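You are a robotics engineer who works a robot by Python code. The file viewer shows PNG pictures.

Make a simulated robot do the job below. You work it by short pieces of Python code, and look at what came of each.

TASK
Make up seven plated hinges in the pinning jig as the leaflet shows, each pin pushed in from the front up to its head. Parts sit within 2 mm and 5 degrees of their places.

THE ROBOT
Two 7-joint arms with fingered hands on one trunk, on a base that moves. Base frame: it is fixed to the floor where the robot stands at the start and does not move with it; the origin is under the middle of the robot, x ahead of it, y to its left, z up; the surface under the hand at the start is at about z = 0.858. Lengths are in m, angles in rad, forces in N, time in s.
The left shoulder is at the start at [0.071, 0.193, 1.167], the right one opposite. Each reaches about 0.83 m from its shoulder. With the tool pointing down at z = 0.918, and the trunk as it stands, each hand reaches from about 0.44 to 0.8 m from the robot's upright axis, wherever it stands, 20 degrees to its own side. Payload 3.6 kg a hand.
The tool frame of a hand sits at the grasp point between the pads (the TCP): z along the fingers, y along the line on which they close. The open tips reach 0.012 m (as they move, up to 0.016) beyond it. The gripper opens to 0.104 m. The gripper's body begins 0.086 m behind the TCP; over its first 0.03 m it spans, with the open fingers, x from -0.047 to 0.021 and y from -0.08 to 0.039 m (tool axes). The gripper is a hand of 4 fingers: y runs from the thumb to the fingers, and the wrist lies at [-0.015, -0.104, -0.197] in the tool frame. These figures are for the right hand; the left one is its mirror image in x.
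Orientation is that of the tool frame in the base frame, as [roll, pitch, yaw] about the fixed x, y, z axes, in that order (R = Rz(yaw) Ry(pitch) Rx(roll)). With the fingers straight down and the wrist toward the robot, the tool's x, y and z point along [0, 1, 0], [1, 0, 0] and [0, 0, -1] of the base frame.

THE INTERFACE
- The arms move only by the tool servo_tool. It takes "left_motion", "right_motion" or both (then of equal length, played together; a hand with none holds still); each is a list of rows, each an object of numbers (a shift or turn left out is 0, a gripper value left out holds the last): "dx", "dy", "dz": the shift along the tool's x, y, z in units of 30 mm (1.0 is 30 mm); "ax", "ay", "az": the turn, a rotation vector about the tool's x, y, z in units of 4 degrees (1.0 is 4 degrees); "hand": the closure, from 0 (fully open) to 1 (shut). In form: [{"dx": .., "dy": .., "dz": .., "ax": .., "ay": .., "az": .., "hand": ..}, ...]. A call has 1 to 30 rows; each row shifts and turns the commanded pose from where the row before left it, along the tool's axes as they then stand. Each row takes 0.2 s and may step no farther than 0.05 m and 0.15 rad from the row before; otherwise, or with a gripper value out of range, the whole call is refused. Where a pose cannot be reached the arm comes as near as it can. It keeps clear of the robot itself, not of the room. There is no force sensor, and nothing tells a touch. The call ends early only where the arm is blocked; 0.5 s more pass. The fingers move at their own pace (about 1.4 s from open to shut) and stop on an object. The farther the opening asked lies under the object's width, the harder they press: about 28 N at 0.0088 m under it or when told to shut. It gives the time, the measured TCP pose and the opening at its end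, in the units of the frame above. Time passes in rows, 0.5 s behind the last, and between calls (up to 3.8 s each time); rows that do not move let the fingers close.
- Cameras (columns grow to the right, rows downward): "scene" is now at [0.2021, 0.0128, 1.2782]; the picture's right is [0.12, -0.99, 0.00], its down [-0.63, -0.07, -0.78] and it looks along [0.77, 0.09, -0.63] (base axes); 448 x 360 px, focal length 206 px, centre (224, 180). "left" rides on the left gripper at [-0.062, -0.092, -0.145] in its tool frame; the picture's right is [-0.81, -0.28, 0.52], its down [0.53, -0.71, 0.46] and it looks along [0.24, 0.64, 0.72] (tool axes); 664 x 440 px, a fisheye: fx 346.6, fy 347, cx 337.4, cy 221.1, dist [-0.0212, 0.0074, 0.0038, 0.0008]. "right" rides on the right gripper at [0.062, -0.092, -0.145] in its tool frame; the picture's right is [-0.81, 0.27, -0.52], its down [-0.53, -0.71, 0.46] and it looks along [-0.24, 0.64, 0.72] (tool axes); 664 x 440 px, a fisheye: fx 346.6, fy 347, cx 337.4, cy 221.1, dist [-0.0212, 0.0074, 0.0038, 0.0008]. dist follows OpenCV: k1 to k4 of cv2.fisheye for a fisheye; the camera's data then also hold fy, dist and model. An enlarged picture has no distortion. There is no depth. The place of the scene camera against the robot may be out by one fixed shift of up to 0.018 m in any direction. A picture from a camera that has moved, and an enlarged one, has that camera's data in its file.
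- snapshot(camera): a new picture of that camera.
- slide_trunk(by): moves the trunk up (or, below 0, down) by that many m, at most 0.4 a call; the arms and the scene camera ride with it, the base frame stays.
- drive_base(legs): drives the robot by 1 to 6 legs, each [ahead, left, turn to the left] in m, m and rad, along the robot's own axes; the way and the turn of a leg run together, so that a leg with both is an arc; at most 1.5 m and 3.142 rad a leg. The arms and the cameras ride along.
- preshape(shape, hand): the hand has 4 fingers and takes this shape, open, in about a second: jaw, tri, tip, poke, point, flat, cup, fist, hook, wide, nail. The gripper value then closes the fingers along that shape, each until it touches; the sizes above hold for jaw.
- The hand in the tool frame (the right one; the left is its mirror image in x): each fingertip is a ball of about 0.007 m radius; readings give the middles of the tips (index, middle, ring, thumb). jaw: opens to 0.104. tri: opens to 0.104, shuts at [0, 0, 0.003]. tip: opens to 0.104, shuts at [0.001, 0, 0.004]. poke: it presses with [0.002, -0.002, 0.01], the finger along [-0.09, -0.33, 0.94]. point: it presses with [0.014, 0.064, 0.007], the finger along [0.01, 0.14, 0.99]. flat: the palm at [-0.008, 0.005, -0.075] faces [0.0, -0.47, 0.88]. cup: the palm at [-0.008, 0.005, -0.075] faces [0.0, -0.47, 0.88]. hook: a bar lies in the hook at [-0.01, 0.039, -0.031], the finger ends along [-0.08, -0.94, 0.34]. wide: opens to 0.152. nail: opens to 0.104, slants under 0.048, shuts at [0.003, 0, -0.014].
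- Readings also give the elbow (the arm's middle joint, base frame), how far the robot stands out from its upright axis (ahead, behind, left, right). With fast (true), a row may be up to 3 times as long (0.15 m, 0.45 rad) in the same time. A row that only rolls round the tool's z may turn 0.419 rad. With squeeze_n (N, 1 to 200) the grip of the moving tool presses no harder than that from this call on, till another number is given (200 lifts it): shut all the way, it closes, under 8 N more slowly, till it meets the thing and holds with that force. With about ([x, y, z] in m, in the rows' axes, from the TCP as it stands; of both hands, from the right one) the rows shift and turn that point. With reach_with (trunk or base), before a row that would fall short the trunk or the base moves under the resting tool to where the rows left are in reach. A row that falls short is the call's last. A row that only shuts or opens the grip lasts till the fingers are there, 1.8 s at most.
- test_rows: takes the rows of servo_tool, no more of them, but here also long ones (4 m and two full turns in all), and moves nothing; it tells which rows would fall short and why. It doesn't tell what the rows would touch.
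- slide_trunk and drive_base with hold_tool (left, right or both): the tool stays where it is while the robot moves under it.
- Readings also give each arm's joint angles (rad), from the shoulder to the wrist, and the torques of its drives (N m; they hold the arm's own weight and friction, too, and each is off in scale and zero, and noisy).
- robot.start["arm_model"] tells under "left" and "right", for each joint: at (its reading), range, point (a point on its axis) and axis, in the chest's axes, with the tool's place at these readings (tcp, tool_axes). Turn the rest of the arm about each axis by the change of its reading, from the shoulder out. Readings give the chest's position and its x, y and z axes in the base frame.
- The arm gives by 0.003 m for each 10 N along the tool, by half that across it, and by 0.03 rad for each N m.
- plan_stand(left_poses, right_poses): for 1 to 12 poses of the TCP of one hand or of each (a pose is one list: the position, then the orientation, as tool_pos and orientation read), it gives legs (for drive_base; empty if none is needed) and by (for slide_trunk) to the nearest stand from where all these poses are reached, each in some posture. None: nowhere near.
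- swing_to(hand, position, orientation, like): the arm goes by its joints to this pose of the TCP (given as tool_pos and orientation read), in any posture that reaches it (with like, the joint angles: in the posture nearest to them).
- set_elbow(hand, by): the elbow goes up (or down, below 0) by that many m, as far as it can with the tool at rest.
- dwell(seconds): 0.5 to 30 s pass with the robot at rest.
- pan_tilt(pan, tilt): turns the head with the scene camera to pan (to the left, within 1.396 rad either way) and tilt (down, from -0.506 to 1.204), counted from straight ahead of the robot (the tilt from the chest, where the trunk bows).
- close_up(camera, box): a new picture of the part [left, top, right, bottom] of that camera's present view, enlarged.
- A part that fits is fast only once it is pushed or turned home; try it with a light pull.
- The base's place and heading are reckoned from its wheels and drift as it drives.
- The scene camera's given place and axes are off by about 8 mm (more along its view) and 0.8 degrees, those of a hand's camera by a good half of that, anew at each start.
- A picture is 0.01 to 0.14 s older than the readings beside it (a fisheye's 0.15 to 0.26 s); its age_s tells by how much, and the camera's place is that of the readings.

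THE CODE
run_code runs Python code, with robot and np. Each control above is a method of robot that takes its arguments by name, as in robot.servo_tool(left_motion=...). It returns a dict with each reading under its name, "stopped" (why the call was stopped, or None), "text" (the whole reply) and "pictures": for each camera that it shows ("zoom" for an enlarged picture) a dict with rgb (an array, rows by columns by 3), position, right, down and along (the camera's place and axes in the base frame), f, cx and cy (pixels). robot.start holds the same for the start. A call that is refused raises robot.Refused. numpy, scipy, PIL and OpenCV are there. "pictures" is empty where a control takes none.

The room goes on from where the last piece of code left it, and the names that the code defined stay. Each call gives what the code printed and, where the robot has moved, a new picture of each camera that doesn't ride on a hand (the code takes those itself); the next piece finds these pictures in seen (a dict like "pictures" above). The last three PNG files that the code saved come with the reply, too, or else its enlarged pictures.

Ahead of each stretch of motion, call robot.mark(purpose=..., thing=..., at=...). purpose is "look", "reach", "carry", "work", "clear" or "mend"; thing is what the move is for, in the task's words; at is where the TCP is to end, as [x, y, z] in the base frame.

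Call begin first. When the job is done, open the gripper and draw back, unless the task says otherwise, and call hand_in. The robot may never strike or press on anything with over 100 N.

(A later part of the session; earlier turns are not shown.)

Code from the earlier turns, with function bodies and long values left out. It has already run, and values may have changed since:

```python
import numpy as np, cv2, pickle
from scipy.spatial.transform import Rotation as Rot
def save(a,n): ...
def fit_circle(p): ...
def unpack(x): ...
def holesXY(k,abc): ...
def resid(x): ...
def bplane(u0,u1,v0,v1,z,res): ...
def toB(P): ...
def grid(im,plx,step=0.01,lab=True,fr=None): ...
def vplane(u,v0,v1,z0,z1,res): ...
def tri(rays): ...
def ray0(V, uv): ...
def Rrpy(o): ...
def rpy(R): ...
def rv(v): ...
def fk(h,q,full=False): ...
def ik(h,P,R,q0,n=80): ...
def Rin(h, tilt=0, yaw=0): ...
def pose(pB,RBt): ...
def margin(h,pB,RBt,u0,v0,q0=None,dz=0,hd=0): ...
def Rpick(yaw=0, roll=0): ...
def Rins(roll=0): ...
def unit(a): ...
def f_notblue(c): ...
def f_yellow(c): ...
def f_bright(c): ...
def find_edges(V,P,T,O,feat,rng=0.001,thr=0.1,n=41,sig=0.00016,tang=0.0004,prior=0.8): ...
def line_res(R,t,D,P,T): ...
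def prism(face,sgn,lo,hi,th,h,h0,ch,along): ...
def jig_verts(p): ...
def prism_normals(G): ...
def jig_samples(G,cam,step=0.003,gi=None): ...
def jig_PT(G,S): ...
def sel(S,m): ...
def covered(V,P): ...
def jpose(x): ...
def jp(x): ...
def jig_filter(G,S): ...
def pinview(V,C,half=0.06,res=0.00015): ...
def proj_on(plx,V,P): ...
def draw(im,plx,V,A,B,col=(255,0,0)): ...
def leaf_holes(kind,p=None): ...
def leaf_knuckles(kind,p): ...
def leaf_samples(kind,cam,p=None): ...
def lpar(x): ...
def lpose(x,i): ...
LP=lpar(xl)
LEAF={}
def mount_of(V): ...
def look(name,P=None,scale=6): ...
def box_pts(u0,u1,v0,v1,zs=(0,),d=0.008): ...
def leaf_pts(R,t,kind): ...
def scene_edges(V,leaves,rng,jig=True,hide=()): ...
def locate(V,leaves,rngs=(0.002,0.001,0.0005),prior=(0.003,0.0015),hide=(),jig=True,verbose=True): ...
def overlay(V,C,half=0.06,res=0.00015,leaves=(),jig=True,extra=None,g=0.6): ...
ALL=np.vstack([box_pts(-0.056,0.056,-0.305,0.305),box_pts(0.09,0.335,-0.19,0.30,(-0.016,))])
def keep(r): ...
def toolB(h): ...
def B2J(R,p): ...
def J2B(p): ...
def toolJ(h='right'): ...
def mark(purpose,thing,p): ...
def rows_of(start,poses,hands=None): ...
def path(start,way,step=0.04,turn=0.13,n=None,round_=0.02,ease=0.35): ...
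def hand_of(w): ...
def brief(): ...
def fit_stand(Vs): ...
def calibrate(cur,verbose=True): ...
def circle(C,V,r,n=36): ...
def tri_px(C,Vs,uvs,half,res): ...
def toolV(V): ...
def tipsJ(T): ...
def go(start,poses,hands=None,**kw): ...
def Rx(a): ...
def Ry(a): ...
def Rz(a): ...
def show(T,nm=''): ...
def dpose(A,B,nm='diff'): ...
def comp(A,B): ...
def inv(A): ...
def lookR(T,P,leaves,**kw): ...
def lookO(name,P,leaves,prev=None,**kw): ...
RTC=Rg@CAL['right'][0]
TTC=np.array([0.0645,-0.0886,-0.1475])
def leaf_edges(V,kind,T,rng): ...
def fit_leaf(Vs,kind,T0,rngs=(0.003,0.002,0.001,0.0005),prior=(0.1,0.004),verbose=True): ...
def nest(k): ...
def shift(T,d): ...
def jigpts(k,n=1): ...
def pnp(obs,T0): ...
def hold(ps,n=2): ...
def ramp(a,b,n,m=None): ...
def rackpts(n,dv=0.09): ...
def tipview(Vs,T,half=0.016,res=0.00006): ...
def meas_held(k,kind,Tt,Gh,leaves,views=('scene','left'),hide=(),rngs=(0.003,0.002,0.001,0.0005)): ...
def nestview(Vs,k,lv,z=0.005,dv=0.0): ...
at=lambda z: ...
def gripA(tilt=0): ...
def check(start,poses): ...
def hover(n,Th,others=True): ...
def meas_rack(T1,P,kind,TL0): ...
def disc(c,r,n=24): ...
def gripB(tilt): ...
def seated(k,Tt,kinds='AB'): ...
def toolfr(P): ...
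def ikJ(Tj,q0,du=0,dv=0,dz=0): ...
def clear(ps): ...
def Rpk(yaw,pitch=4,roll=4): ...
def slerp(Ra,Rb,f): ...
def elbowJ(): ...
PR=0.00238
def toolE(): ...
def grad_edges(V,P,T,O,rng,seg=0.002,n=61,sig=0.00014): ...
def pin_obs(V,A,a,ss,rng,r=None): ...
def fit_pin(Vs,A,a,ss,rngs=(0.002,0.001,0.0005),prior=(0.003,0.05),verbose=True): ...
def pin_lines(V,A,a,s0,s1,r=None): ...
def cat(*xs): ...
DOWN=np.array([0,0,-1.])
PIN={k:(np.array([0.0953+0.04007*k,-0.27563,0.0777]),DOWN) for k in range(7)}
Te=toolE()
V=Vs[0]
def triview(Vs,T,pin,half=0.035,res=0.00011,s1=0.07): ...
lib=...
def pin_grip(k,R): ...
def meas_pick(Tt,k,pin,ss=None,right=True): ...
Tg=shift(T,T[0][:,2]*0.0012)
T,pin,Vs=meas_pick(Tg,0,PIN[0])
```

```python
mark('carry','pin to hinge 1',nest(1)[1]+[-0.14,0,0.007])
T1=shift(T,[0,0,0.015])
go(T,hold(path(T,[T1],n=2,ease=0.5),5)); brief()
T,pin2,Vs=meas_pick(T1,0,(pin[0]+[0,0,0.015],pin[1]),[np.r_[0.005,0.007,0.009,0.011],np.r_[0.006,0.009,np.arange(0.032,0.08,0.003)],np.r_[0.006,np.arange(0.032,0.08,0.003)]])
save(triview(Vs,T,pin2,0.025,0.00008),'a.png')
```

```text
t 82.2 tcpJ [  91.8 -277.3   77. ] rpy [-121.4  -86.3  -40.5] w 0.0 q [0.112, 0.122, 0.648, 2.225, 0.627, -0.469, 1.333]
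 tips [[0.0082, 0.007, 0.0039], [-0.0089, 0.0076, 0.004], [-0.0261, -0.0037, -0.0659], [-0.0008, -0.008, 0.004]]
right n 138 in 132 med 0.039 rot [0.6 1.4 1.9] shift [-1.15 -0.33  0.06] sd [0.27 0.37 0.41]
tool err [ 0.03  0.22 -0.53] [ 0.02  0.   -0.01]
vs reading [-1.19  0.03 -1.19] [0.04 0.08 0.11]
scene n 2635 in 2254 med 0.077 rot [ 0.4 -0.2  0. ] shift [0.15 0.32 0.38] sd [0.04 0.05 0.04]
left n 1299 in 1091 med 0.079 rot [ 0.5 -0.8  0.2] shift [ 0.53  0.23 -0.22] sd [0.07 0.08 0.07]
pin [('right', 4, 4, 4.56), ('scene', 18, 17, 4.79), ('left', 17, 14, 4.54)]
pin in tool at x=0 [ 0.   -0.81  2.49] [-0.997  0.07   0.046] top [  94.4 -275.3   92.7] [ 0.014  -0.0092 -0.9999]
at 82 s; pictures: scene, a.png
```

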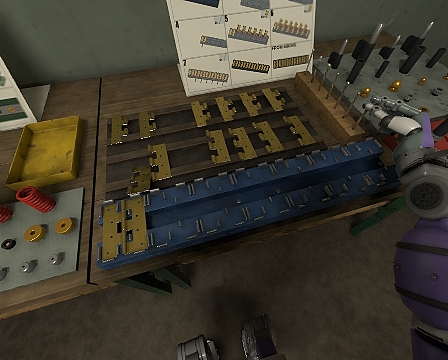

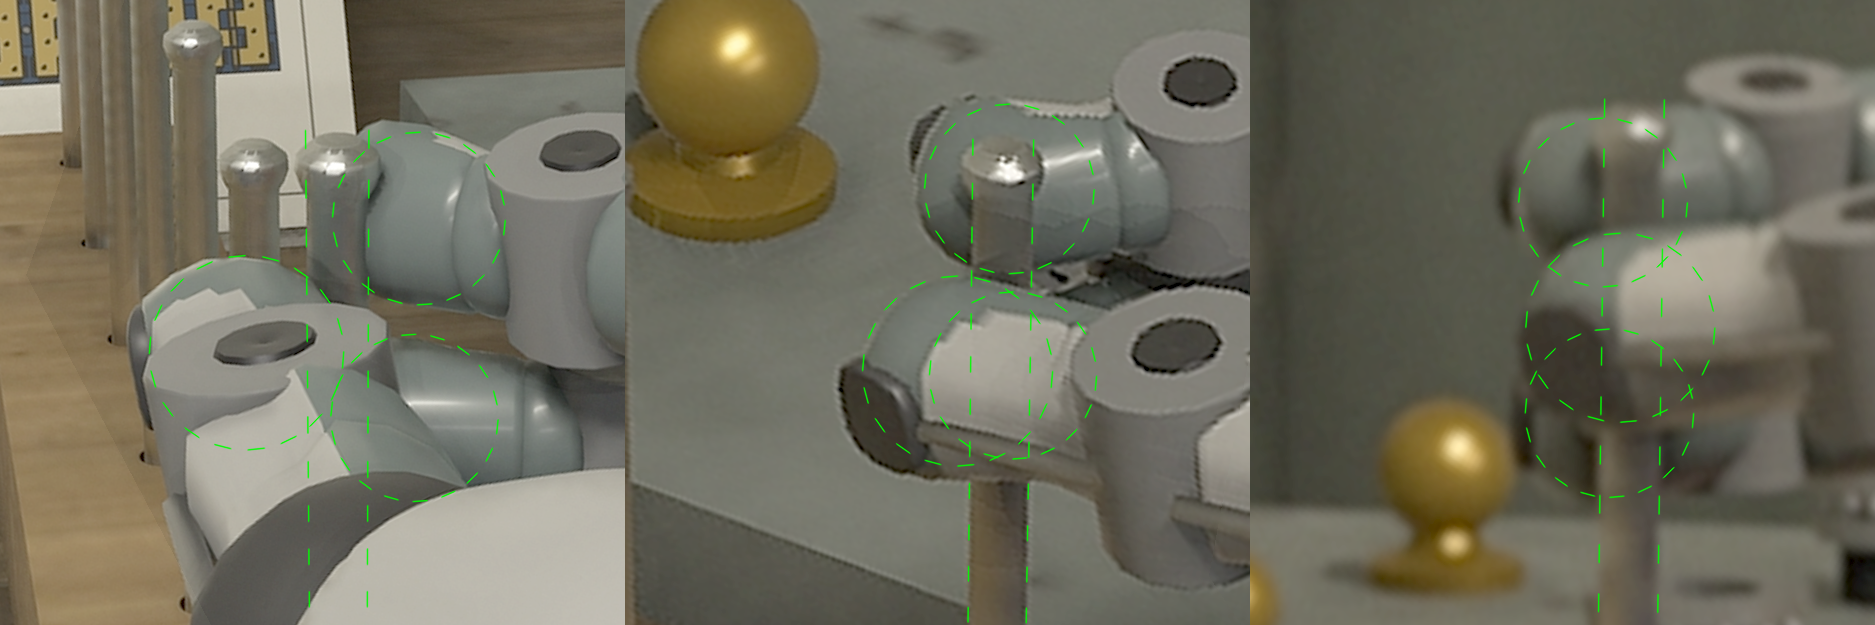

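```python
T1=shift(T,[-0.0003,0.0002,0.034])
go(T,hold(path(T,[T1],n=3,ease=0.7),4)); brief()
T,pin3,Vs=meas_pick(T1,0,(pin2[0]+[-0.0003,0.0002,0.0335],pin2[1]),[np.r_[0.005,0.007,0.009,0.011],np.r_[0.006,0.009,np.arange(0.032,0.097,0.003)],np.r_[0.006,np.arange(0.032,0.097,0.003)]])
for X in Vs[1:]: X.cover(robot,pin3[0]+np.outer(np.arange(-0.005,0.115,0.005),pin3[1]))
def ticks(X,A,a,ss):
    P=A+np.outer(ss,a); n=unit(np.cross(P-X.t,a)); return P+n*0.0035,P+n*0.005
save(np.vstack([np.hstack([overlay(X,pin3[0]+s_*pin3[1],0.01,0.00003,jig=False,extra=ticks(X,*pin3,np.r_[np.arange(0,0.007,0.002),np.arange(0.096,0.109,0.002)])) for X in Vs[1:]]) for s_ in(0.002,0.102)]),'a.png')
```

```text
t 83.7 tcpJ [  91.5 -277.9  111.8] rpy [-124.7  -86.3  -37.2] w 0.0 q [0.145, 0.152, 0.682, 2.311, 0.571, -0.592, 1.431]
 tips [[0.0082, 0.0042, 0.0037], [-0.0089, 0.0076, 0.004], [-0.0261, -0.0037, -0.0659], [-0.0008, -0.008, 0.004]]
right n 231 in 201 med 0.050 rot [2.8 0.4 1.9] shift [-1.14  0.2  -0.01] sd [0.09 0.25 0.25]
tool err [ 0.09 -0.08  0.82] [-0.08  0.03  0.01]
vs reading [-1.1   0.72 -1.16] [0.16 0.02 0.11]
scene n 2673 in 2255 med 0.078 rot [ 0.6 -0.1  0.1] shift [0.21 0.28 0.44] sd [0.04 0.05 0.04]
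left n 1390 in 1156 med 0.086 rot [ 0.8 -1.3  0.3] shift [ 0.29  0.14 -0.12] sd [0.07 0.07 0.07]
pin [('right', 4, 4, 4.54), ('scene', 24, 24, 4.74), ('left', 23, 22, 4.99)]
pin in tool at x=0 [ 0.   -0.85  2.54] [-0.993  0.105  0.052] top [  94.  -274.6  126.1] [ 0.0304 -0.0419 -0.9987]
at 84 s; pictures: scene, a.png
```

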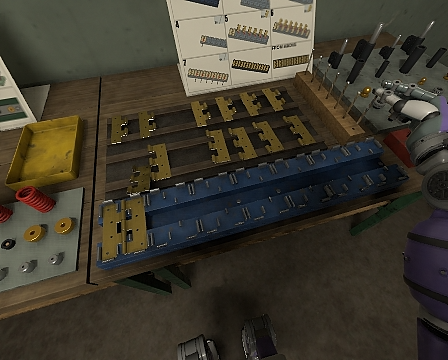

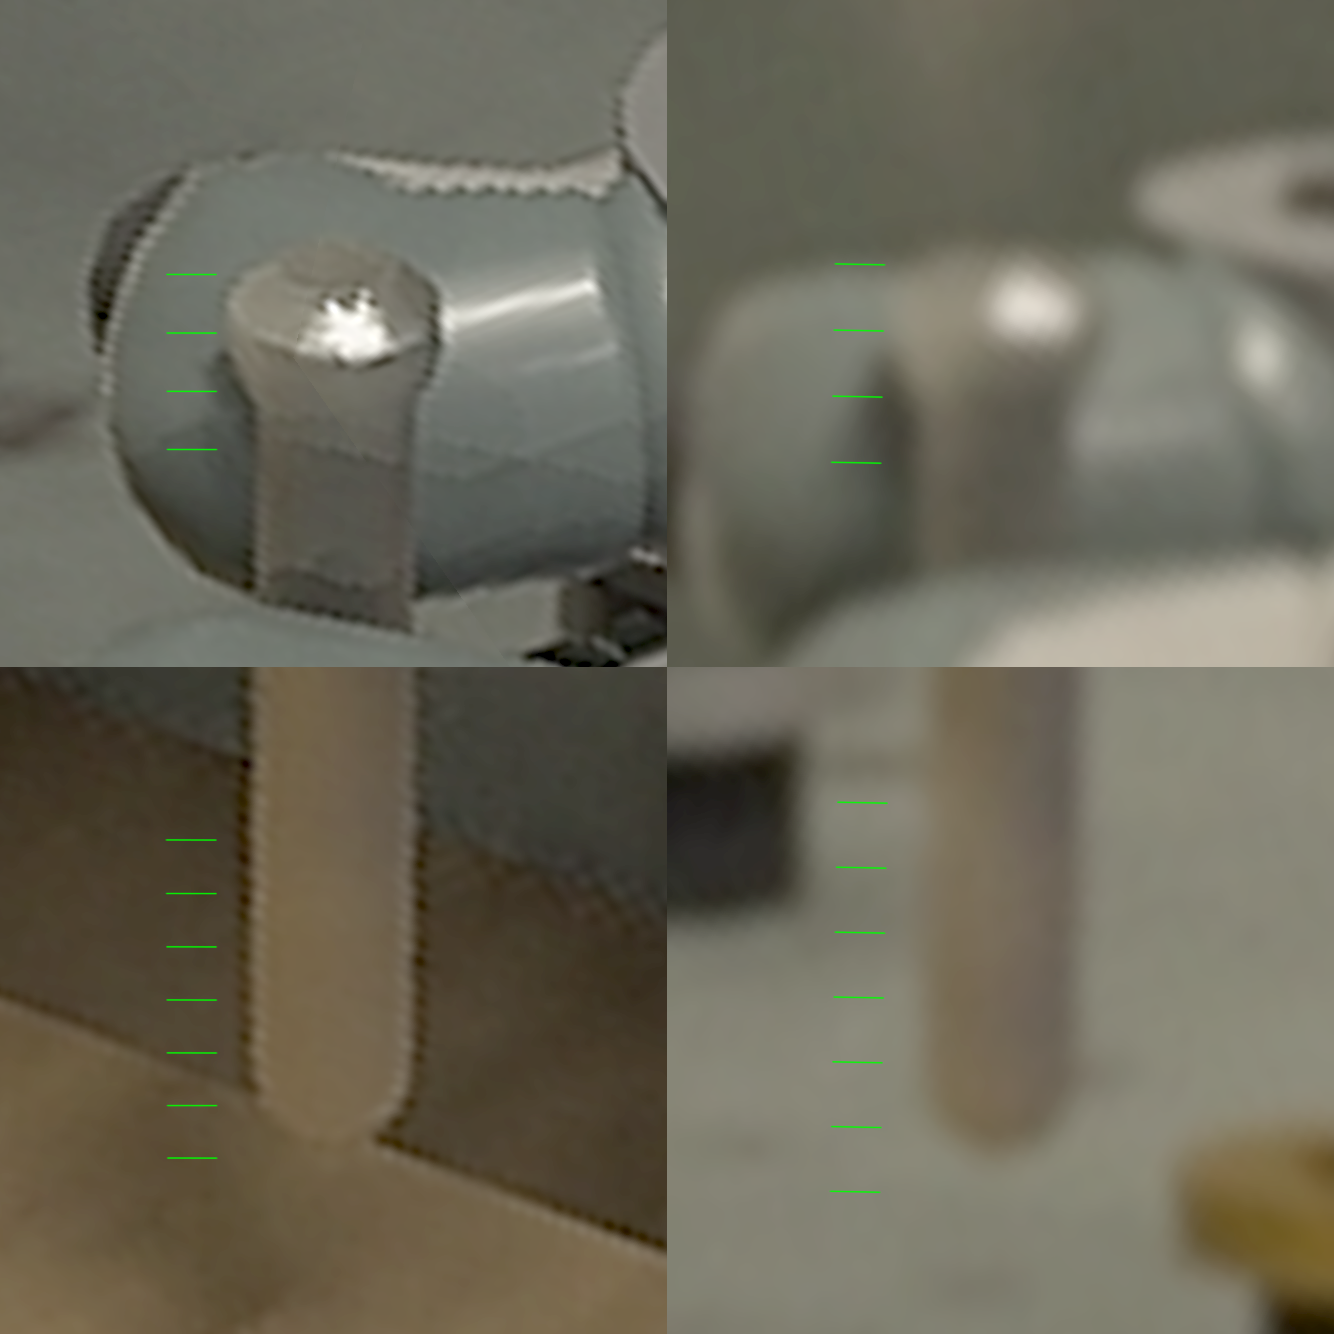

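```python
lib=r'''
PL=0.107; UX=np.array([1.,0,0])
def align(a,b):
    c=np.cross(a,b); n=np.linalg.norm(c); return np.eye(3) if n<1e-9 else rv(c/n*np.arctan2(n,a@b))
def pin_in(T,pin): return T[0].T@(pin[0]-T[1]),T[0].T@pin[1]
def pin_of(T,Gp): return T[0]@Gp[0]+T[1],T[0]@Gp[1]
def tool_for(Gp,tip,R0,d=UX):
    R=align(R0@Gp[1],d)@R0; return R,np.array(tip)-R@(Gp[0]+PL*Gp[1])
'''
open('lib18.py','w').write(lib); exec(lib)
Gp=pin_in(T,pin3); print(Gp)
del PIN[0]
Tm=tool_for(Gp,nest(1)[1]+[0.06,0,0.04],Rin('right')); show(Tm)
way=[(slerp(T[0],Tm[0],0.04),np.array([0.092,-0.22,0.116])),(slerp(T[0],Tm[0],0.3),np.array([0.125,-0.09,0.11])),(slerp(T[0],Tm[0],0.7),np.array([0.125,0.09,0.09])),(slerp(T[0],Tm[0],0.97),np.array([0.04,0.235,0.06])),Tm]
ps=path(T,way,n=28,step=0.044,turn=0.13,round_=0.05,ease=0.4); clear(ps[::3]); print([((lambda q:q[0]+PL*q[1])(pin_of(X,Gp))*1000).round(0).tolist() for X in ps[::2]])
print(max(np.linalg.norm(Rot.from_matrix(a[0].T@b[0]).as_rotvec()) for a,b in zip(ps[:-1],ps[1:])),check(T,ps))
```

```text
(array([ 0.0155, -0.0025,  0.0017]), array([-0.9931,  0.1048,  0.0518]))
 [-31.39 262.45  42.54] [179.84   2.97 173.98]
[  92. -253.  113.] low 0 64.0 wrist [-129. -223.  109.] minv -322.0
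[  99. -192.  115.] low 0 59.0 wrist [-124. -199.  104.] minv -273.0
[ 113. -136.  112.] low 0 57.0 wrist [-102. -195.  102.] minv -240.0
[125. -74. 108.] low 0 68.0 wrist [ -68. -186.  113.] minv -231.0
[125. -13. 101.] low 6 79.0 wrist [ -32. -168.  137.] minv -213.0
[125.  48.  95.] low 6 82.0 wrist [  12. -128.  172.] minv -173.0
[112. 111.  86.] low 7 73.0 wrist [ 42. -62. 208.] minv -107.0
[ 74. 177.  72.] low 7 59.0 wrist [ 39.  27. 233.] minv -18.0
[ 37. 232.  60.] low 7 47.0 wrist [ 25. 114. 249.] minv 69.0
[-31. 262.  43.] low 7 30.0 wrist [-38. 158. 240.] minv 113.0
[[98.0, -258.0, 22.0], [103.0, -222.0, 25.0], [116.0, -198.0, 27.0], [132.0, -171.0, 30.0], [150.0, -139.0, 35.0], [162.0, -106.0, 41.0], [174.0, -69.0, 48.0], [185.0, -27.0, 55.0], [195.0, 19.0, 62.0], [191.0, 70.0, 65.0], [172.0, 126.0, 64.0], [152.0, 179.0, 61.0], [128.0, 225.0, 56.0], [82.0, 252.0, 45.0]]
0.1318613337918685 True
at 84 s; pictures: scene
```

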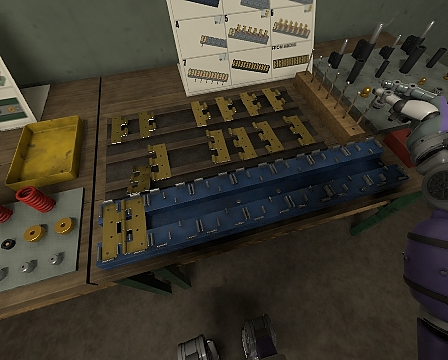

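```python
lib=r'''
def meas_pin(k,Tt,Gp,ssR,ssO,cams=('left','scene'),rngs=(0.003,0.0015,0.0006),prior=(0.002,0.05)):
    pin=pin_of(Tt,Gp); Pp=np.vstack([pin[0]+np.outer(np.arange(-0.005,0.115,0.005),pin[1])+d for d in([0,0,0],[0,.006,0],[0,-.006,0])])
    lv=list(LEAF); V=look('right'); V.R=Tt[0]@RTC; V.t=Tt[1]+Tt[0]@TTC
    V.cover(robot,np.vstack([Pp,jigpts(k,1)]),4.5); locate(V,lv,(0.002,0.001,0.0005),prior=(0.004,0.0015))
    T=toolV(V); dpose(T,Tt,'tool err'); dpose(T,toolE(),'vs reading')
    Vs=[V]+[lookO(c,np.vstack([Pp,jigpts(k,1),ALL[::3]]),lv) for c in cams]
    pin=fit_pin(Vs,*pin_of(T,Gp),[ssR]+[ssO]*len(cams),rngs,prior)
    G2=pin_in(T,pin); print('in tool',((G2[0]-G2[1]*G2[0][0]/G2[1][0])*1000).round(2),G2[1].round(4),'| tip',((pin[0]+PL*pin[1]-nest(k)[1])*1000).round(2),'dir',pin[1])
    return T,pin,Vs
def pinpic(Vs,pin,s=0.055,half=(0.065,0.03),res=0.0001):
    return np.vstack([overlay(X,pin[0]+s*pin[1],half,res,jig=False,extra=cat(pin_lines(X,*pin,0.006,0.104),circle(pin[0]+(PL-PR)*pin[1],X,PR),circle(pin[0]+0.0026*pin[1],X,0.0033))) for X in Vs])
'''
open('lib19.py','w').write(lib); exec(lib)
go(T,hold(ps,2)); keep(robot.dwell(seconds=0.5)); brief()
T,pin,Vs=meas_pin(1,Tm,Gp,np.r_[0.006,0.008,0.01,np.arange(0.075,0.102,0.003)],np.arange(0.04,0.102,0.003))
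save(pinpic(Vs,pin,half=(0.07,0.04),res=0.00013),'a.png')
```

```text
t 90.5 tcpJ [-29.5 262.4  41.5] rpy [179.9   3.  173.9] w 0.0 q [1.854, 0.326, -1.55, 2.199, 1.066, -1.072, 0.445]
 tips [[0.0082, 0.0042, 0.0037], [-0.0089, 0.0076, 0.004], [-0.0261, -0.0037, -0.0659], [-0.0013, -0.0081, 0.0031]]
right n 457 in 354 med 0.081 rot [ 2.4 -2.4 -3.5] shift [ 0.67  0.2  -3.03] sd [0.06 0.2  0.16]
tool err [ 1.29  0.26 -2.64] [ 0.14 -0.14 -0.2 ]
vs reading [-0.73  0.06  0.33] [ 0.21 -0.11 -0.13]
left n 1117 in 940 med 0.081 rot [ 0.7 -0.9  0.2] shift [ 0.41  0.13 -0.14] sd [0.08 0.08 0.07]
scene n 986 in 870 med 0.078 rot [0.6 0.2 0.1] shift [0.29 0.28 0.43] sd [0.13 0.09 0.09]
pin [('right', 11, 11, 4.59), ('left', 17, 6, 4.74), ('scene', 8, 5, 4.76)]
in tool [0.   0.48 5.2 ] [-0.998   0.058   0.0254] | tip [61.23 -3.02 37.34] dir [ 0.9983 -0.0505  0.0288]
at 91 s; pictures: scene, a.png
```

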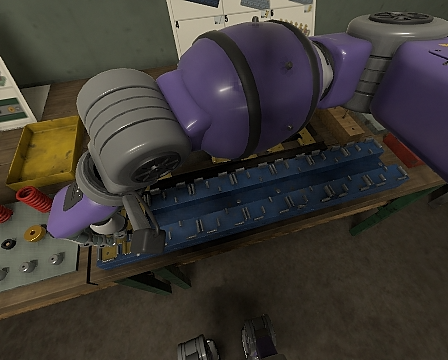

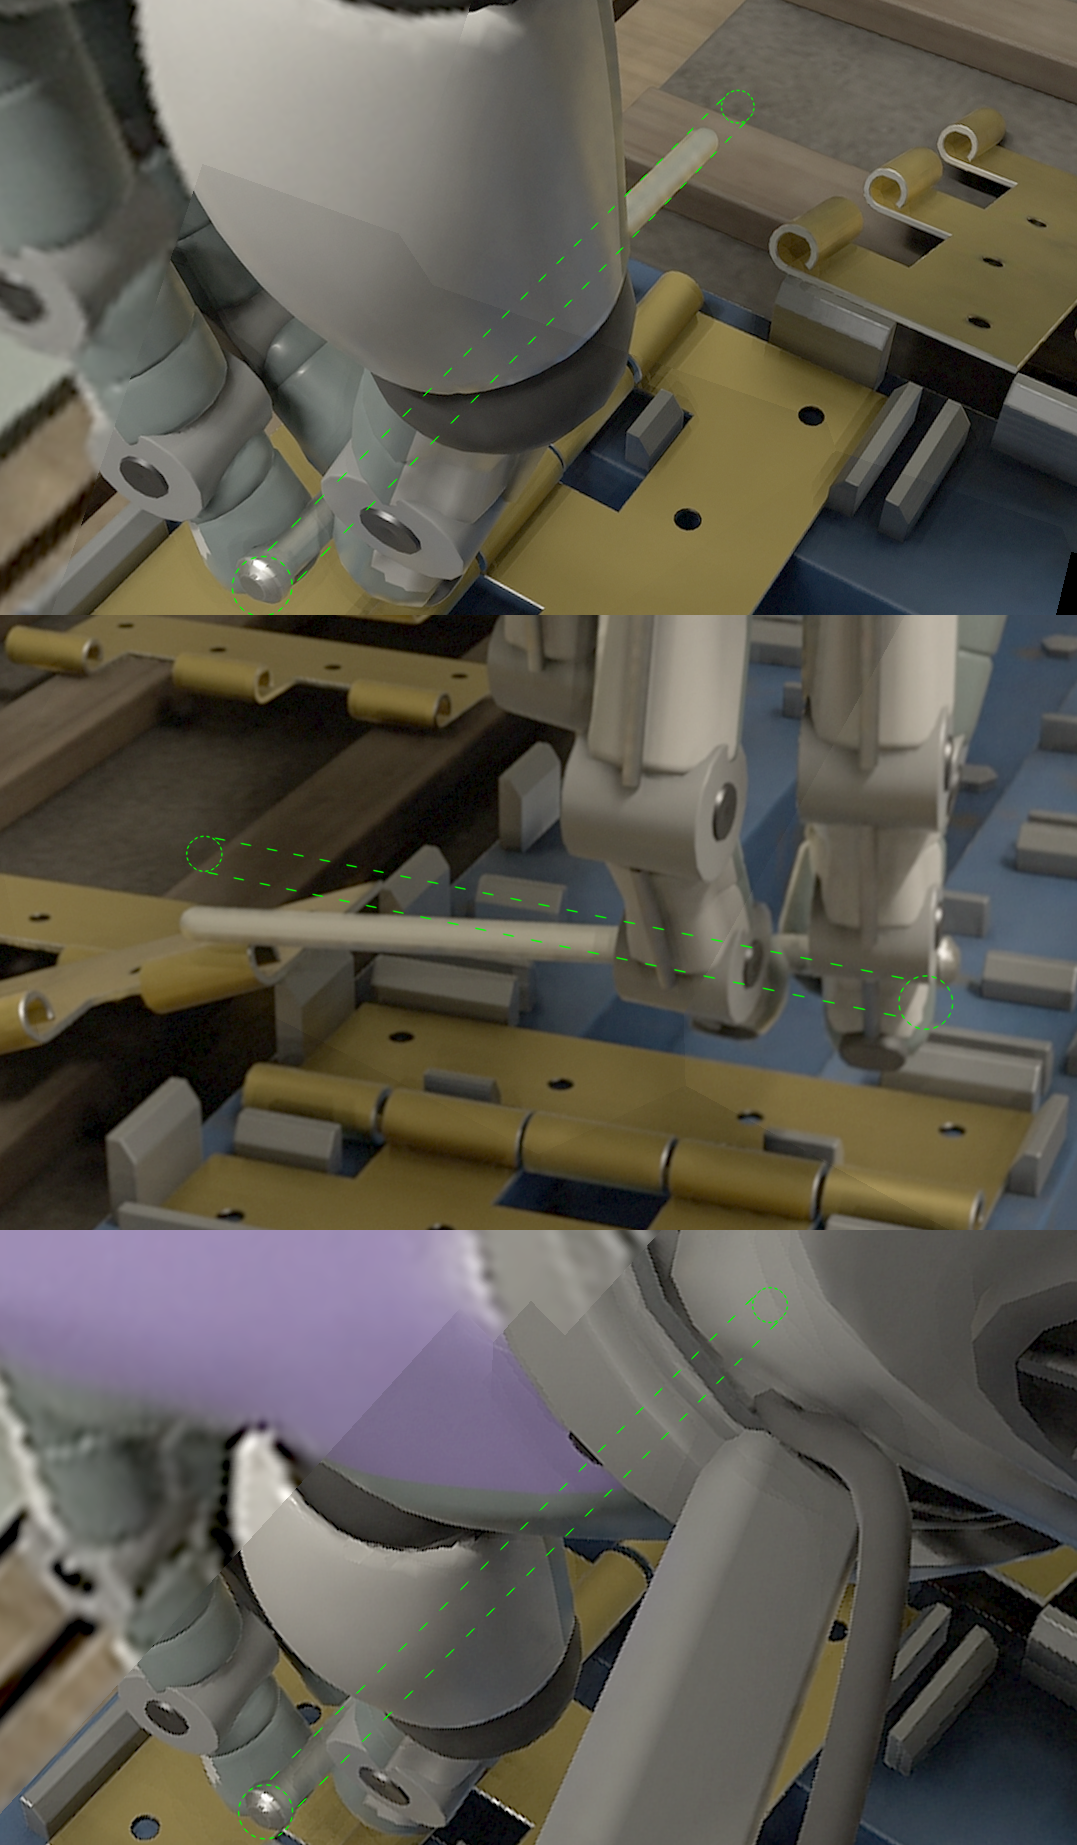

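```python
C=pin[0]+0.055*pin[1]
tipc,e=tri_px(C,Vs[:2],[(703,143),(198,308)],(0.07,0.04),0.00013);print(tipc,e)
hdc,e=tri_px(C,Vs,[(259,575),(941,345),(264,1808-1230)],(0.07,0.04),0.00013);print(hdc,e,np.linalg.norm(tipc-hdc))
a=unit(tipc-hdc); p0=(tipc-(PL-PR)*a,a)
ssR=np.r_[0.007,0.009,0.011,np.arange(0.085,0.102,0.002)]; ssO=np.arange(0.046,0.102,0.003)
pin=fit_pin(Vs[:2],*p0,[ssR,ssO],(0.001,0.0005)); Gp=pin_in(T,pin)
print(((Gp[0]-Gp[1]*Gp[0][0]/Gp[1][0])*1000).round(2),Gp,pin)
keep(robot.dwell(seconds=1.0)); brief()
T,pin,Vs=meas_pin(1,T,Gp,ssR,ssO,cams=('left',),rngs=(0.002,0.001,0.0005))
save(np.vstack([pinpic(Vs,pin,half=(0.07,0.04),res=0.00013),triview(Vs,T,pin,0.035,0.00013)[:,:1077] if False else np.zeros((1,1077,3),np.uint8)]),'a.png')
tp=tipsJ(T)
save(np.hstack([overlay(X,T[1],0.028,0.00008,jig=False,extra=cat(pin_lines(X,*pin,0,0.05),*[circle(tp[i],X,r) for i,r in((0,.0068),(1,.0068),(3,.0075))])) for X in Vs]),'b.png')
```

```text
[0.0579 0.2633 0.029 ] [np.float64(3.702668542807459e-05), np.float64(3.702668542807561e-05)]
[-0.0445  0.2622  0.0395] [np.float64(4.634988767247122e-05), np.float64(0.00028293309498473364), np.float64(0.00030450087557264003)] 0.10292303196418924
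pin [('right', 12, 11, 4.84), ('left', 19, 19, 4.99)]
[ 0.   -0.84  2.12] (array([ 0.0159, -0.0029, -0.0004]), array([-0.9802,  0.1248,  0.154 ])) (array([-0.0462,  0.2616,  0.0394]), array([ 0.9948,  0.0177, -0.1003]))
t 91.5 tcpJ [-29.4 262.4  41.5] rpy [179.9   3.  173.9] w 0.0 q [1.854, 0.326, -1.55, 2.199, 1.066, -1.072, 0.445]
 tips [[0.0094, 0.0044, 0.0038], [-0.0089, 0.0076, 0.004], [-0.0261, -0.0037, -0.0659], [-0.0013, -0.0081, 0.0031]]
right n 465 in 361 med 0.078 rot [ 0.1  0.1 -0. ] shift [ 0.09 -0.08 -0.02] sd [0.06 0.2  0.15]
tool err [ 0.08 -0.06 -0.02] [ 0.01  0.01 -0.  ]
vs reading [-0.75 -0.03  0.31] [ 0.22 -0.1  -0.13]
left n 1135 in 855 med 0.103 rot [ 0.8 -1.2  0.4] shift [ 0.35  0.01 -0.16] sd [0.08 0.08 0.08]
pin [('right', 12, 11, 4.84), ('left', 19, 19, 4.99)]
in tool [ 0.   -1.27  2.16] [-0.9799  0.1294  0.1515] | tip [60.35  1.81 28.82] dir [ 0.9949  0.0223 -0.0979]
at 92 s; pictures: scene, a.png, b.png
```

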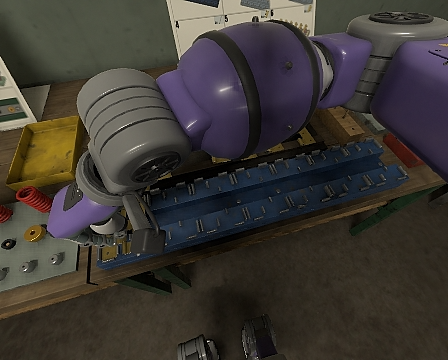

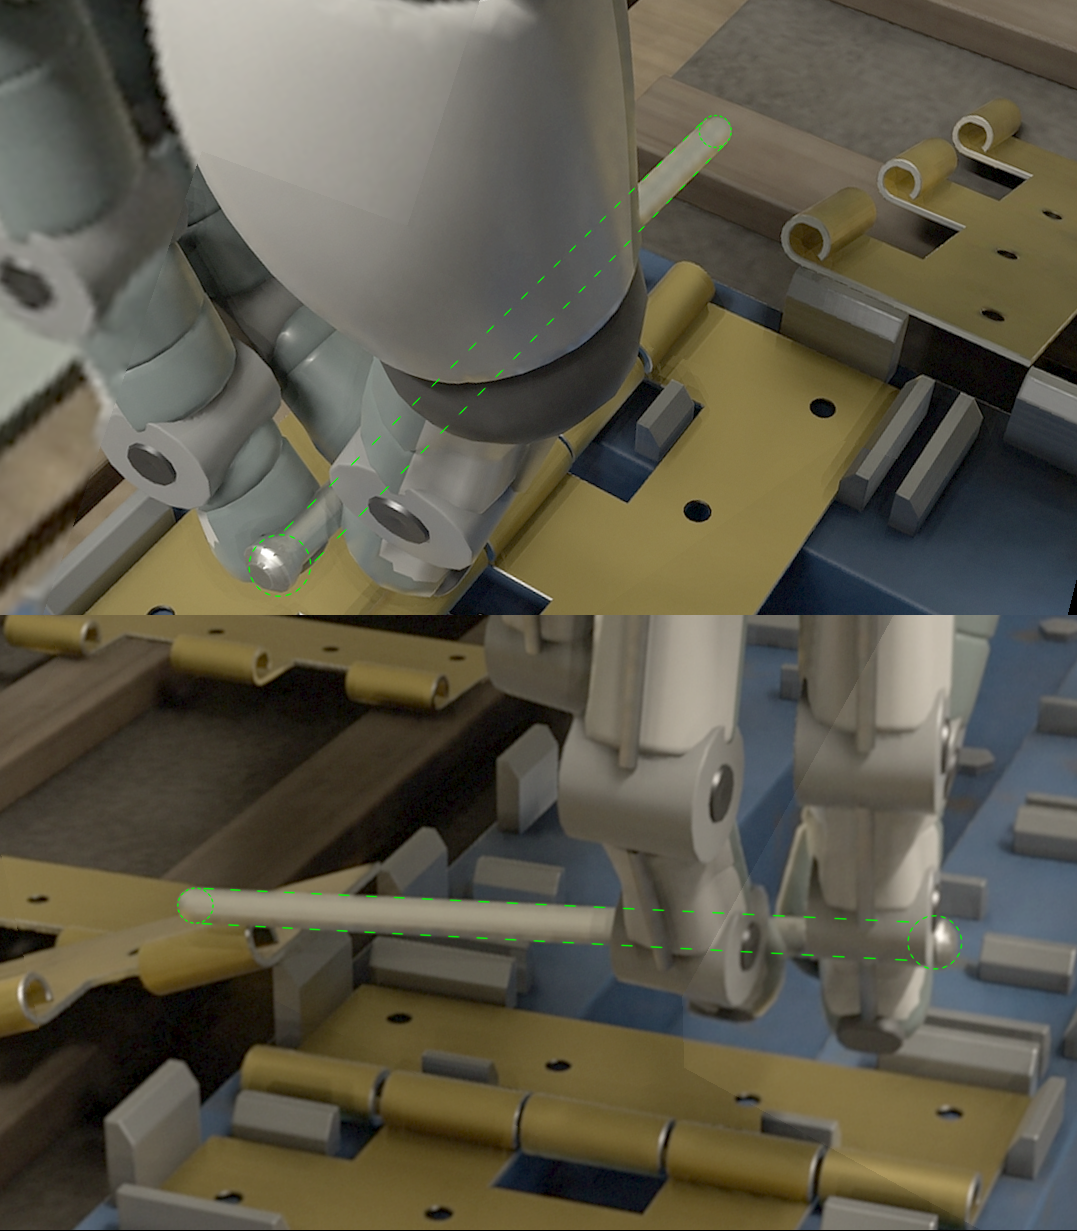

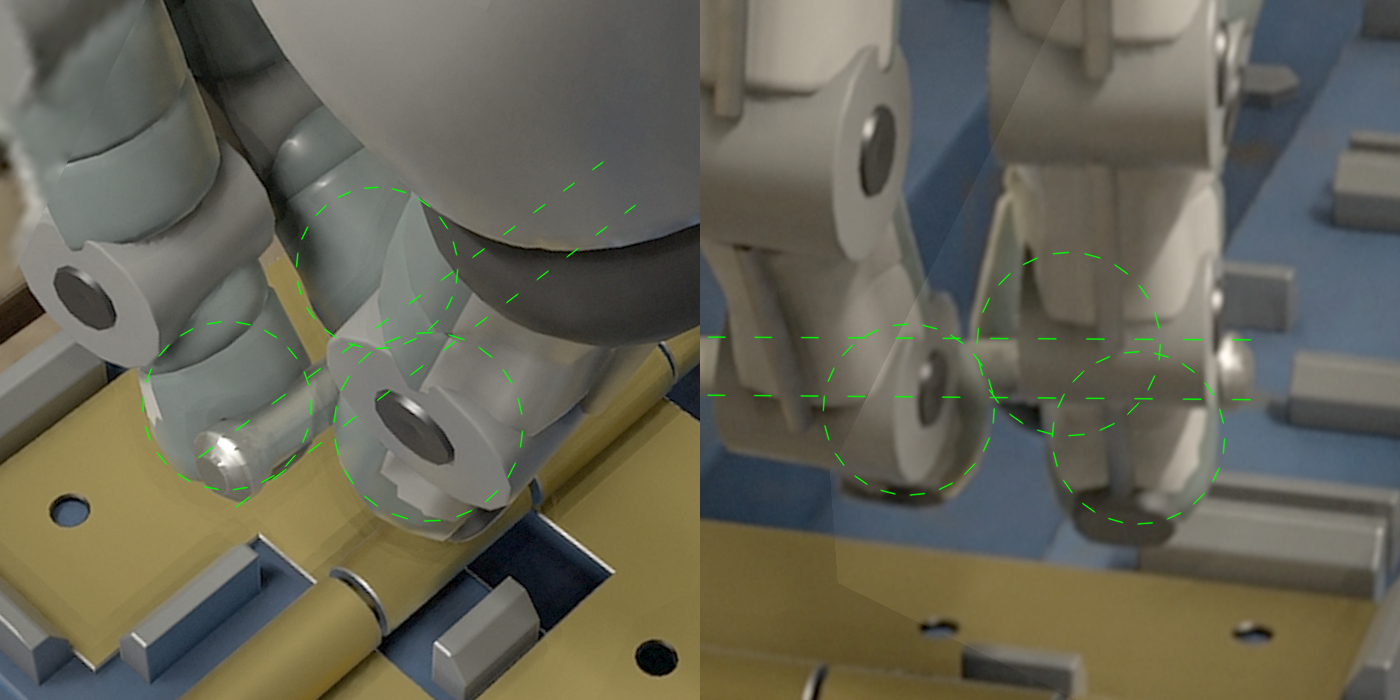

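```python
Gp=pin_in(T,pin)
def tipat(k,u,dv=0,z=0.0037): return nest(k)[1]+[u,dv,z]
Ta=tool_for(Gp,tipat(1,-0.057,0,0.009),Rin('right')); show(Ta)
ps=hold(path(T,[shift(Ta,[0.012,0,0.016]),Ta],step=0.02,round_=0.015,ease=0.9),4)
print([((lambda q:q[0]+PL*q[1]-nest(1)[1])(pin_of(X,Gp))*1000).round(0).tolist() for X in ps[:-4]])
if check(T,ps):
    go(T,ps); brief()
    T,pin,Vs=meas_pin(1,Ta,Gp,ssR,ssO,cams=('left','scene'),rngs=(0.002,0.001,0.0005))
    def mouthpic(Vs,pin,k,half=0.014,res=0.000045):
        X0=LEAF['A#%d'%k]; c=X0[0]@[-LP['L']/1000,0,LP['R']/1000]+X0[1]; t=np.linspace(0,2*np.pi,25); Q=c+0.00275*np.c_[0*t,np.cos(t),np.sin(t)]
        return np.hstack([overlay(X,c-[0.003,0,0],half,res,jig=False,extra=cat(pin_lines(X,*pin,0.046,0.104),circle(pin[0]+(PL-PR)*pin[1],X,PR),(Q[:-1:2],Q[1::2]))) for X in Vs])
    save(mouthpic(Vs,pin,1),'a.png')
```

```text
[-148.01  262.88   11.15] [179.43   8.72 172.48]
[[56.0, 2.0, 29.0], [46.0, 2.0, 28.0], [32.0, 1.0, 28.0], [16.0, 1.0, 27.0], [-2.0, 1.0, 27.0], [-20.0, 0.0, 26.0], [-37.0, 0.0, 25.0], [-48.0, 0.0, 20.0], [-54.0, 0.0, 13.0], [-57.0, 0.0, 9.0]]
t 94.4 tcpJ [-146.7  262.7   12.9] rpy [179.9   8.5 172.5] w 0.0 q [1.726, 0.101, -1.728, 2.485, 0.621, -1.428, 0.883]
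 tips [[0.0094, 0.0044, 0.0038], [-0.0087, 0.008, 0.0043], [-0.0261, -0.0037, -0.0659], [-0.0002, -0.0082, 0.003]]
right n 351 in 294 med 0.063 rot [-7.1  5.9 -0.7] shift [1.46 1.1  1.42] sd [0.16 0.15 0.24]
tool err [0.71 0.07 0.3 ] [-0.41  0.34 -0.04]
vs reading [-0.89  0.03  0.39] [0.04 0.06 0.03]
left n 1242 in 947 med 0.105 rot [ 0.7 -1.1  0.2] shift [ 0.34  0.1  -0.15] sd [0.08 0.08 0.08]
scene n 1445 in 1179 med 0.082 rot [ 0.6 -0.   0.1] shift [0.2  0.27 0.44] sd [0.05 0.1  0.08]
pin [('right', 12, 9, 4.74), ('left', 19, 19, 4.89), ('scene', 17, 12, 4.74)]
in tool [ 0.   -1.66  2.15] [-0.9769  0.1385  0.1629] | tip [-56.32   0.45   7.72] dir [ 0.9998  0.0086 -0.0176]
at 94 s; pictures: scene, a.png
```

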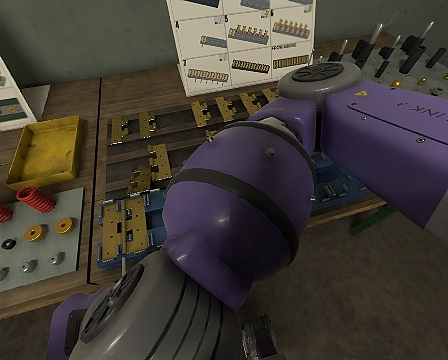

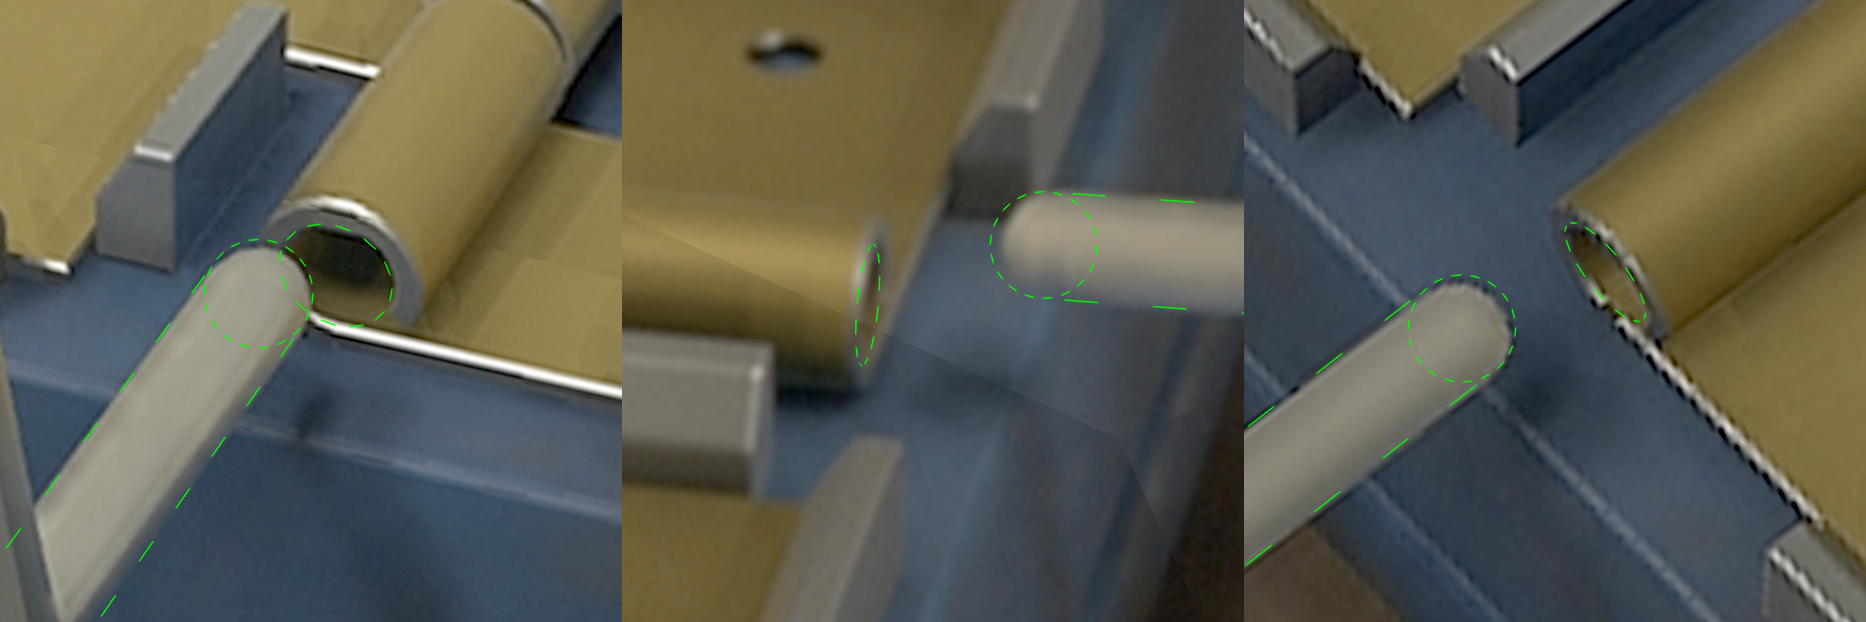

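```python
Gp=pin_in(T,pin)
Ta=tool_for(Gp,tipat(1,-0.0522,0,0.0038),T[0])
go(T,hold(path(T,[Ta],n=2,ease=0.8),4)); brief()
T,pin,Vs=meas_pin(1,Ta,Gp,ssR,ssO,cams=('left','scene'),rngs=(0.0015,0.0008,0.0005))
save(mouthpic(Vs,pin,1),'a.png')
```

```text
t 95.7 tcpJ [-143.6  262.2    7.6] rpy [179.5   9.5 171.8] w 0.0 q [1.716, 0.103, -1.751, 2.478, 0.578, -1.435, 0.888]
 tips [[0.0094, 0.0044, 0.0038], [-0.0087, 0.008, 0.0043], [-0.0261, -0.0037, -0.0659], [-0.0002, -0.0082, 0.003]]
right n 379 in 322 med 0.070 rot [ 2.3 -0.8 -4.4] shift [-0.94  0.23 -0.2 ] sd [0.16 0.14 0.21]
tool err [-0.5   0.1   0.06] [ 0.13 -0.05 -0.25]
vs reading [-0.53  0.86  0.23] [-0.08  0.09 -0.09]
left n 1293 in 1025 med 0.096 rot [ 0.8 -1.2  0.3] shift [ 0.29  0.11 -0.11] sd [0.08 0.08 0.07]
scene n 1499 in 1238 med 0.085 rot [ 0.6 -0.1  0.1] shift [0.16 0.22 0.44] sd [0.05 0.09 0.08]
pin [('right', 12, 9, 4.77), ('left', 19, 17, 4.89), ('scene', 19, 14, 4.79)]
in tool [ 0.   -1.41  2.34] [-0.9769  0.1368  0.1643] | tip [-52.7   -0.21   3.62] dir [ 1.     -0.0061 -0.0005]
at 96 s; pictures: scene, a.png
```

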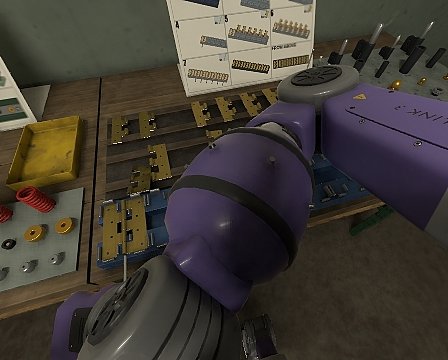

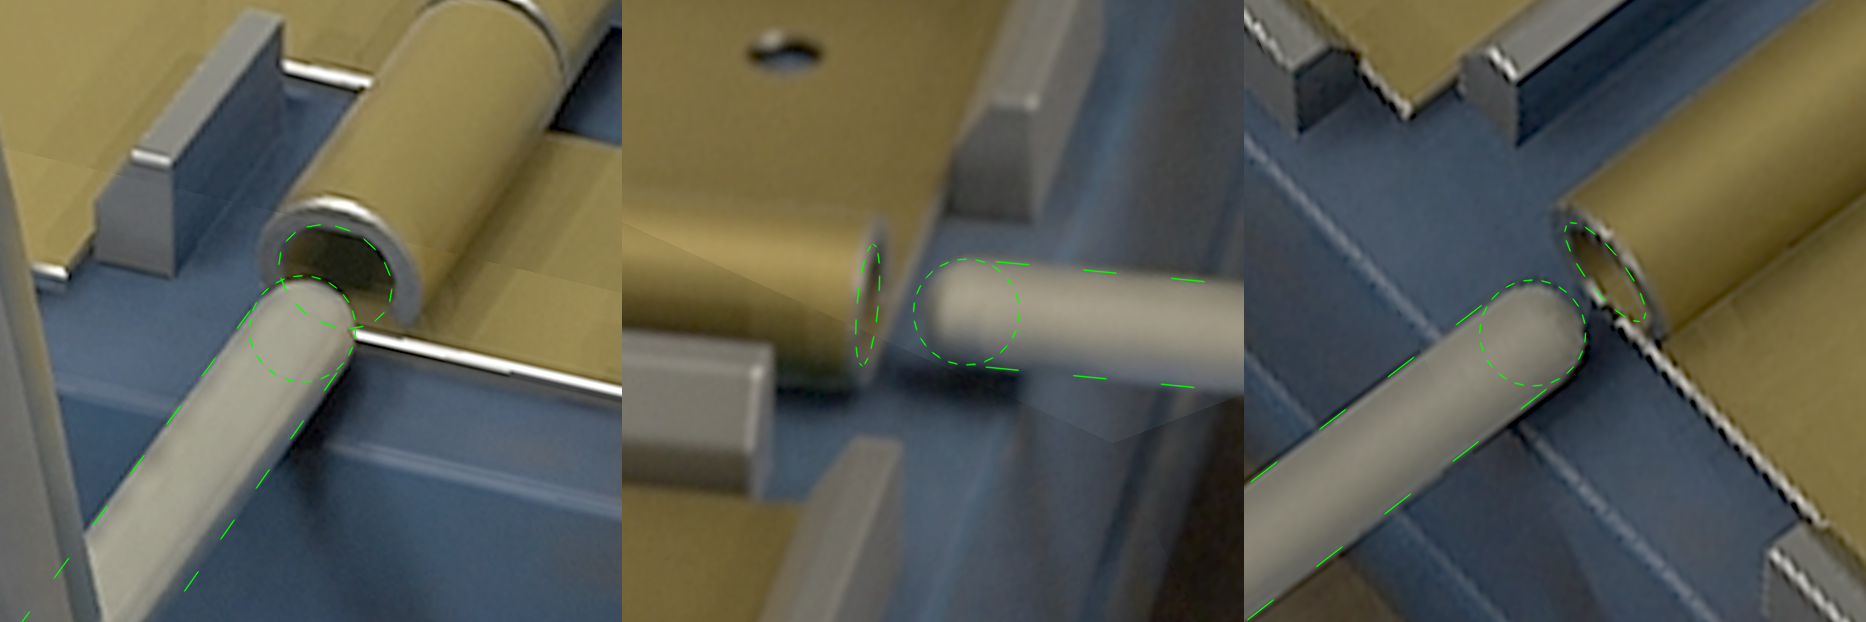

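```python
Gp=pin_in(T,pin)
mark('work','push pin 1 into its hinge',tool_for(Gp,tipat(1,0.02),T[0])[1])
Ta=tool_for(Gp,tipat(1,-0.036,-0.0001,0.00375),T[0])
go(T,hold(path(T,[Ta],n=5,ease=0.6),3)); brief()
T,pin,Vs=meas_pin(1,Ta,Gp,np.r_[0.007,0.009,0.011],np.arange(0.046,0.082,0.003),cams=('left','scene'),rngs=(0.0015,0.0008,0.0005))
for c in 'AB': dpose(fit_leaf(Vs,c,LEAF[c+'#1'],(0.001,0.0005),verbose=False),LEAF[c+'#1'],c+' moved')
save(pinpic(Vs[:2],pin,s=0.06,half=(0.085,0.04),res=0.00013),'a.png')
```

```text
t 97.4 tcpJ [-126.6  263.3    8. ] rpy [179.6   9.6 172.3] w 0.0 q [1.735, 0.148, -1.73, 2.452, 0.611, -1.372, 0.833]
 tips [[0.0094, 0.0044, 0.0038], [-0.0087, 0.008, 0.0043], [-0.0261, -0.0037, -0.0659], [-0.0002, -0.0082, 0.003]]
right n 340 in 294 med 0.062 rot [ 0.1 -0.7  2.9] shift [ 0.88 -0.33  0.17] sd [0.16 0.14 0.23]
tool err [ 0.75 -0.03  0.25] [ 0.01 -0.04  0.17]
vs reading [-0.02 -0.7   0.16] [-0.    0.07 -0.02]
left n 1251 in 1019 med 0.091 rot [ 0.7 -0.7  0.4] shift [ 0.36  0.07 -0.14] sd [0.08 0.08 0.07]
scene n 1417 in 1154 med 0.091 rot [ 0.7 -0.1  0.2] shift [0.17 0.17 0.45] sd [0.05 0.1  0.07]
pin [('right', 3, 2, 4.64), ('left', 13, 12, 4.94), ('scene', 4, 3, 4.79)]
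in tool [ 0.   -1.58  2.18] [-0.9754  0.1471  0.1644] | tip [-35.25   0.91   4.19] dir [0.9999 0.0133 0.0004]
A moved [-0.05 -0.01  0.14] [ 0.28 -0.1   0.  ]
B moved [ 0.02 -0.04 -0.06] [ 0.06 -0.02  0.08]
at 97 s; pictures: scene, a.png
```

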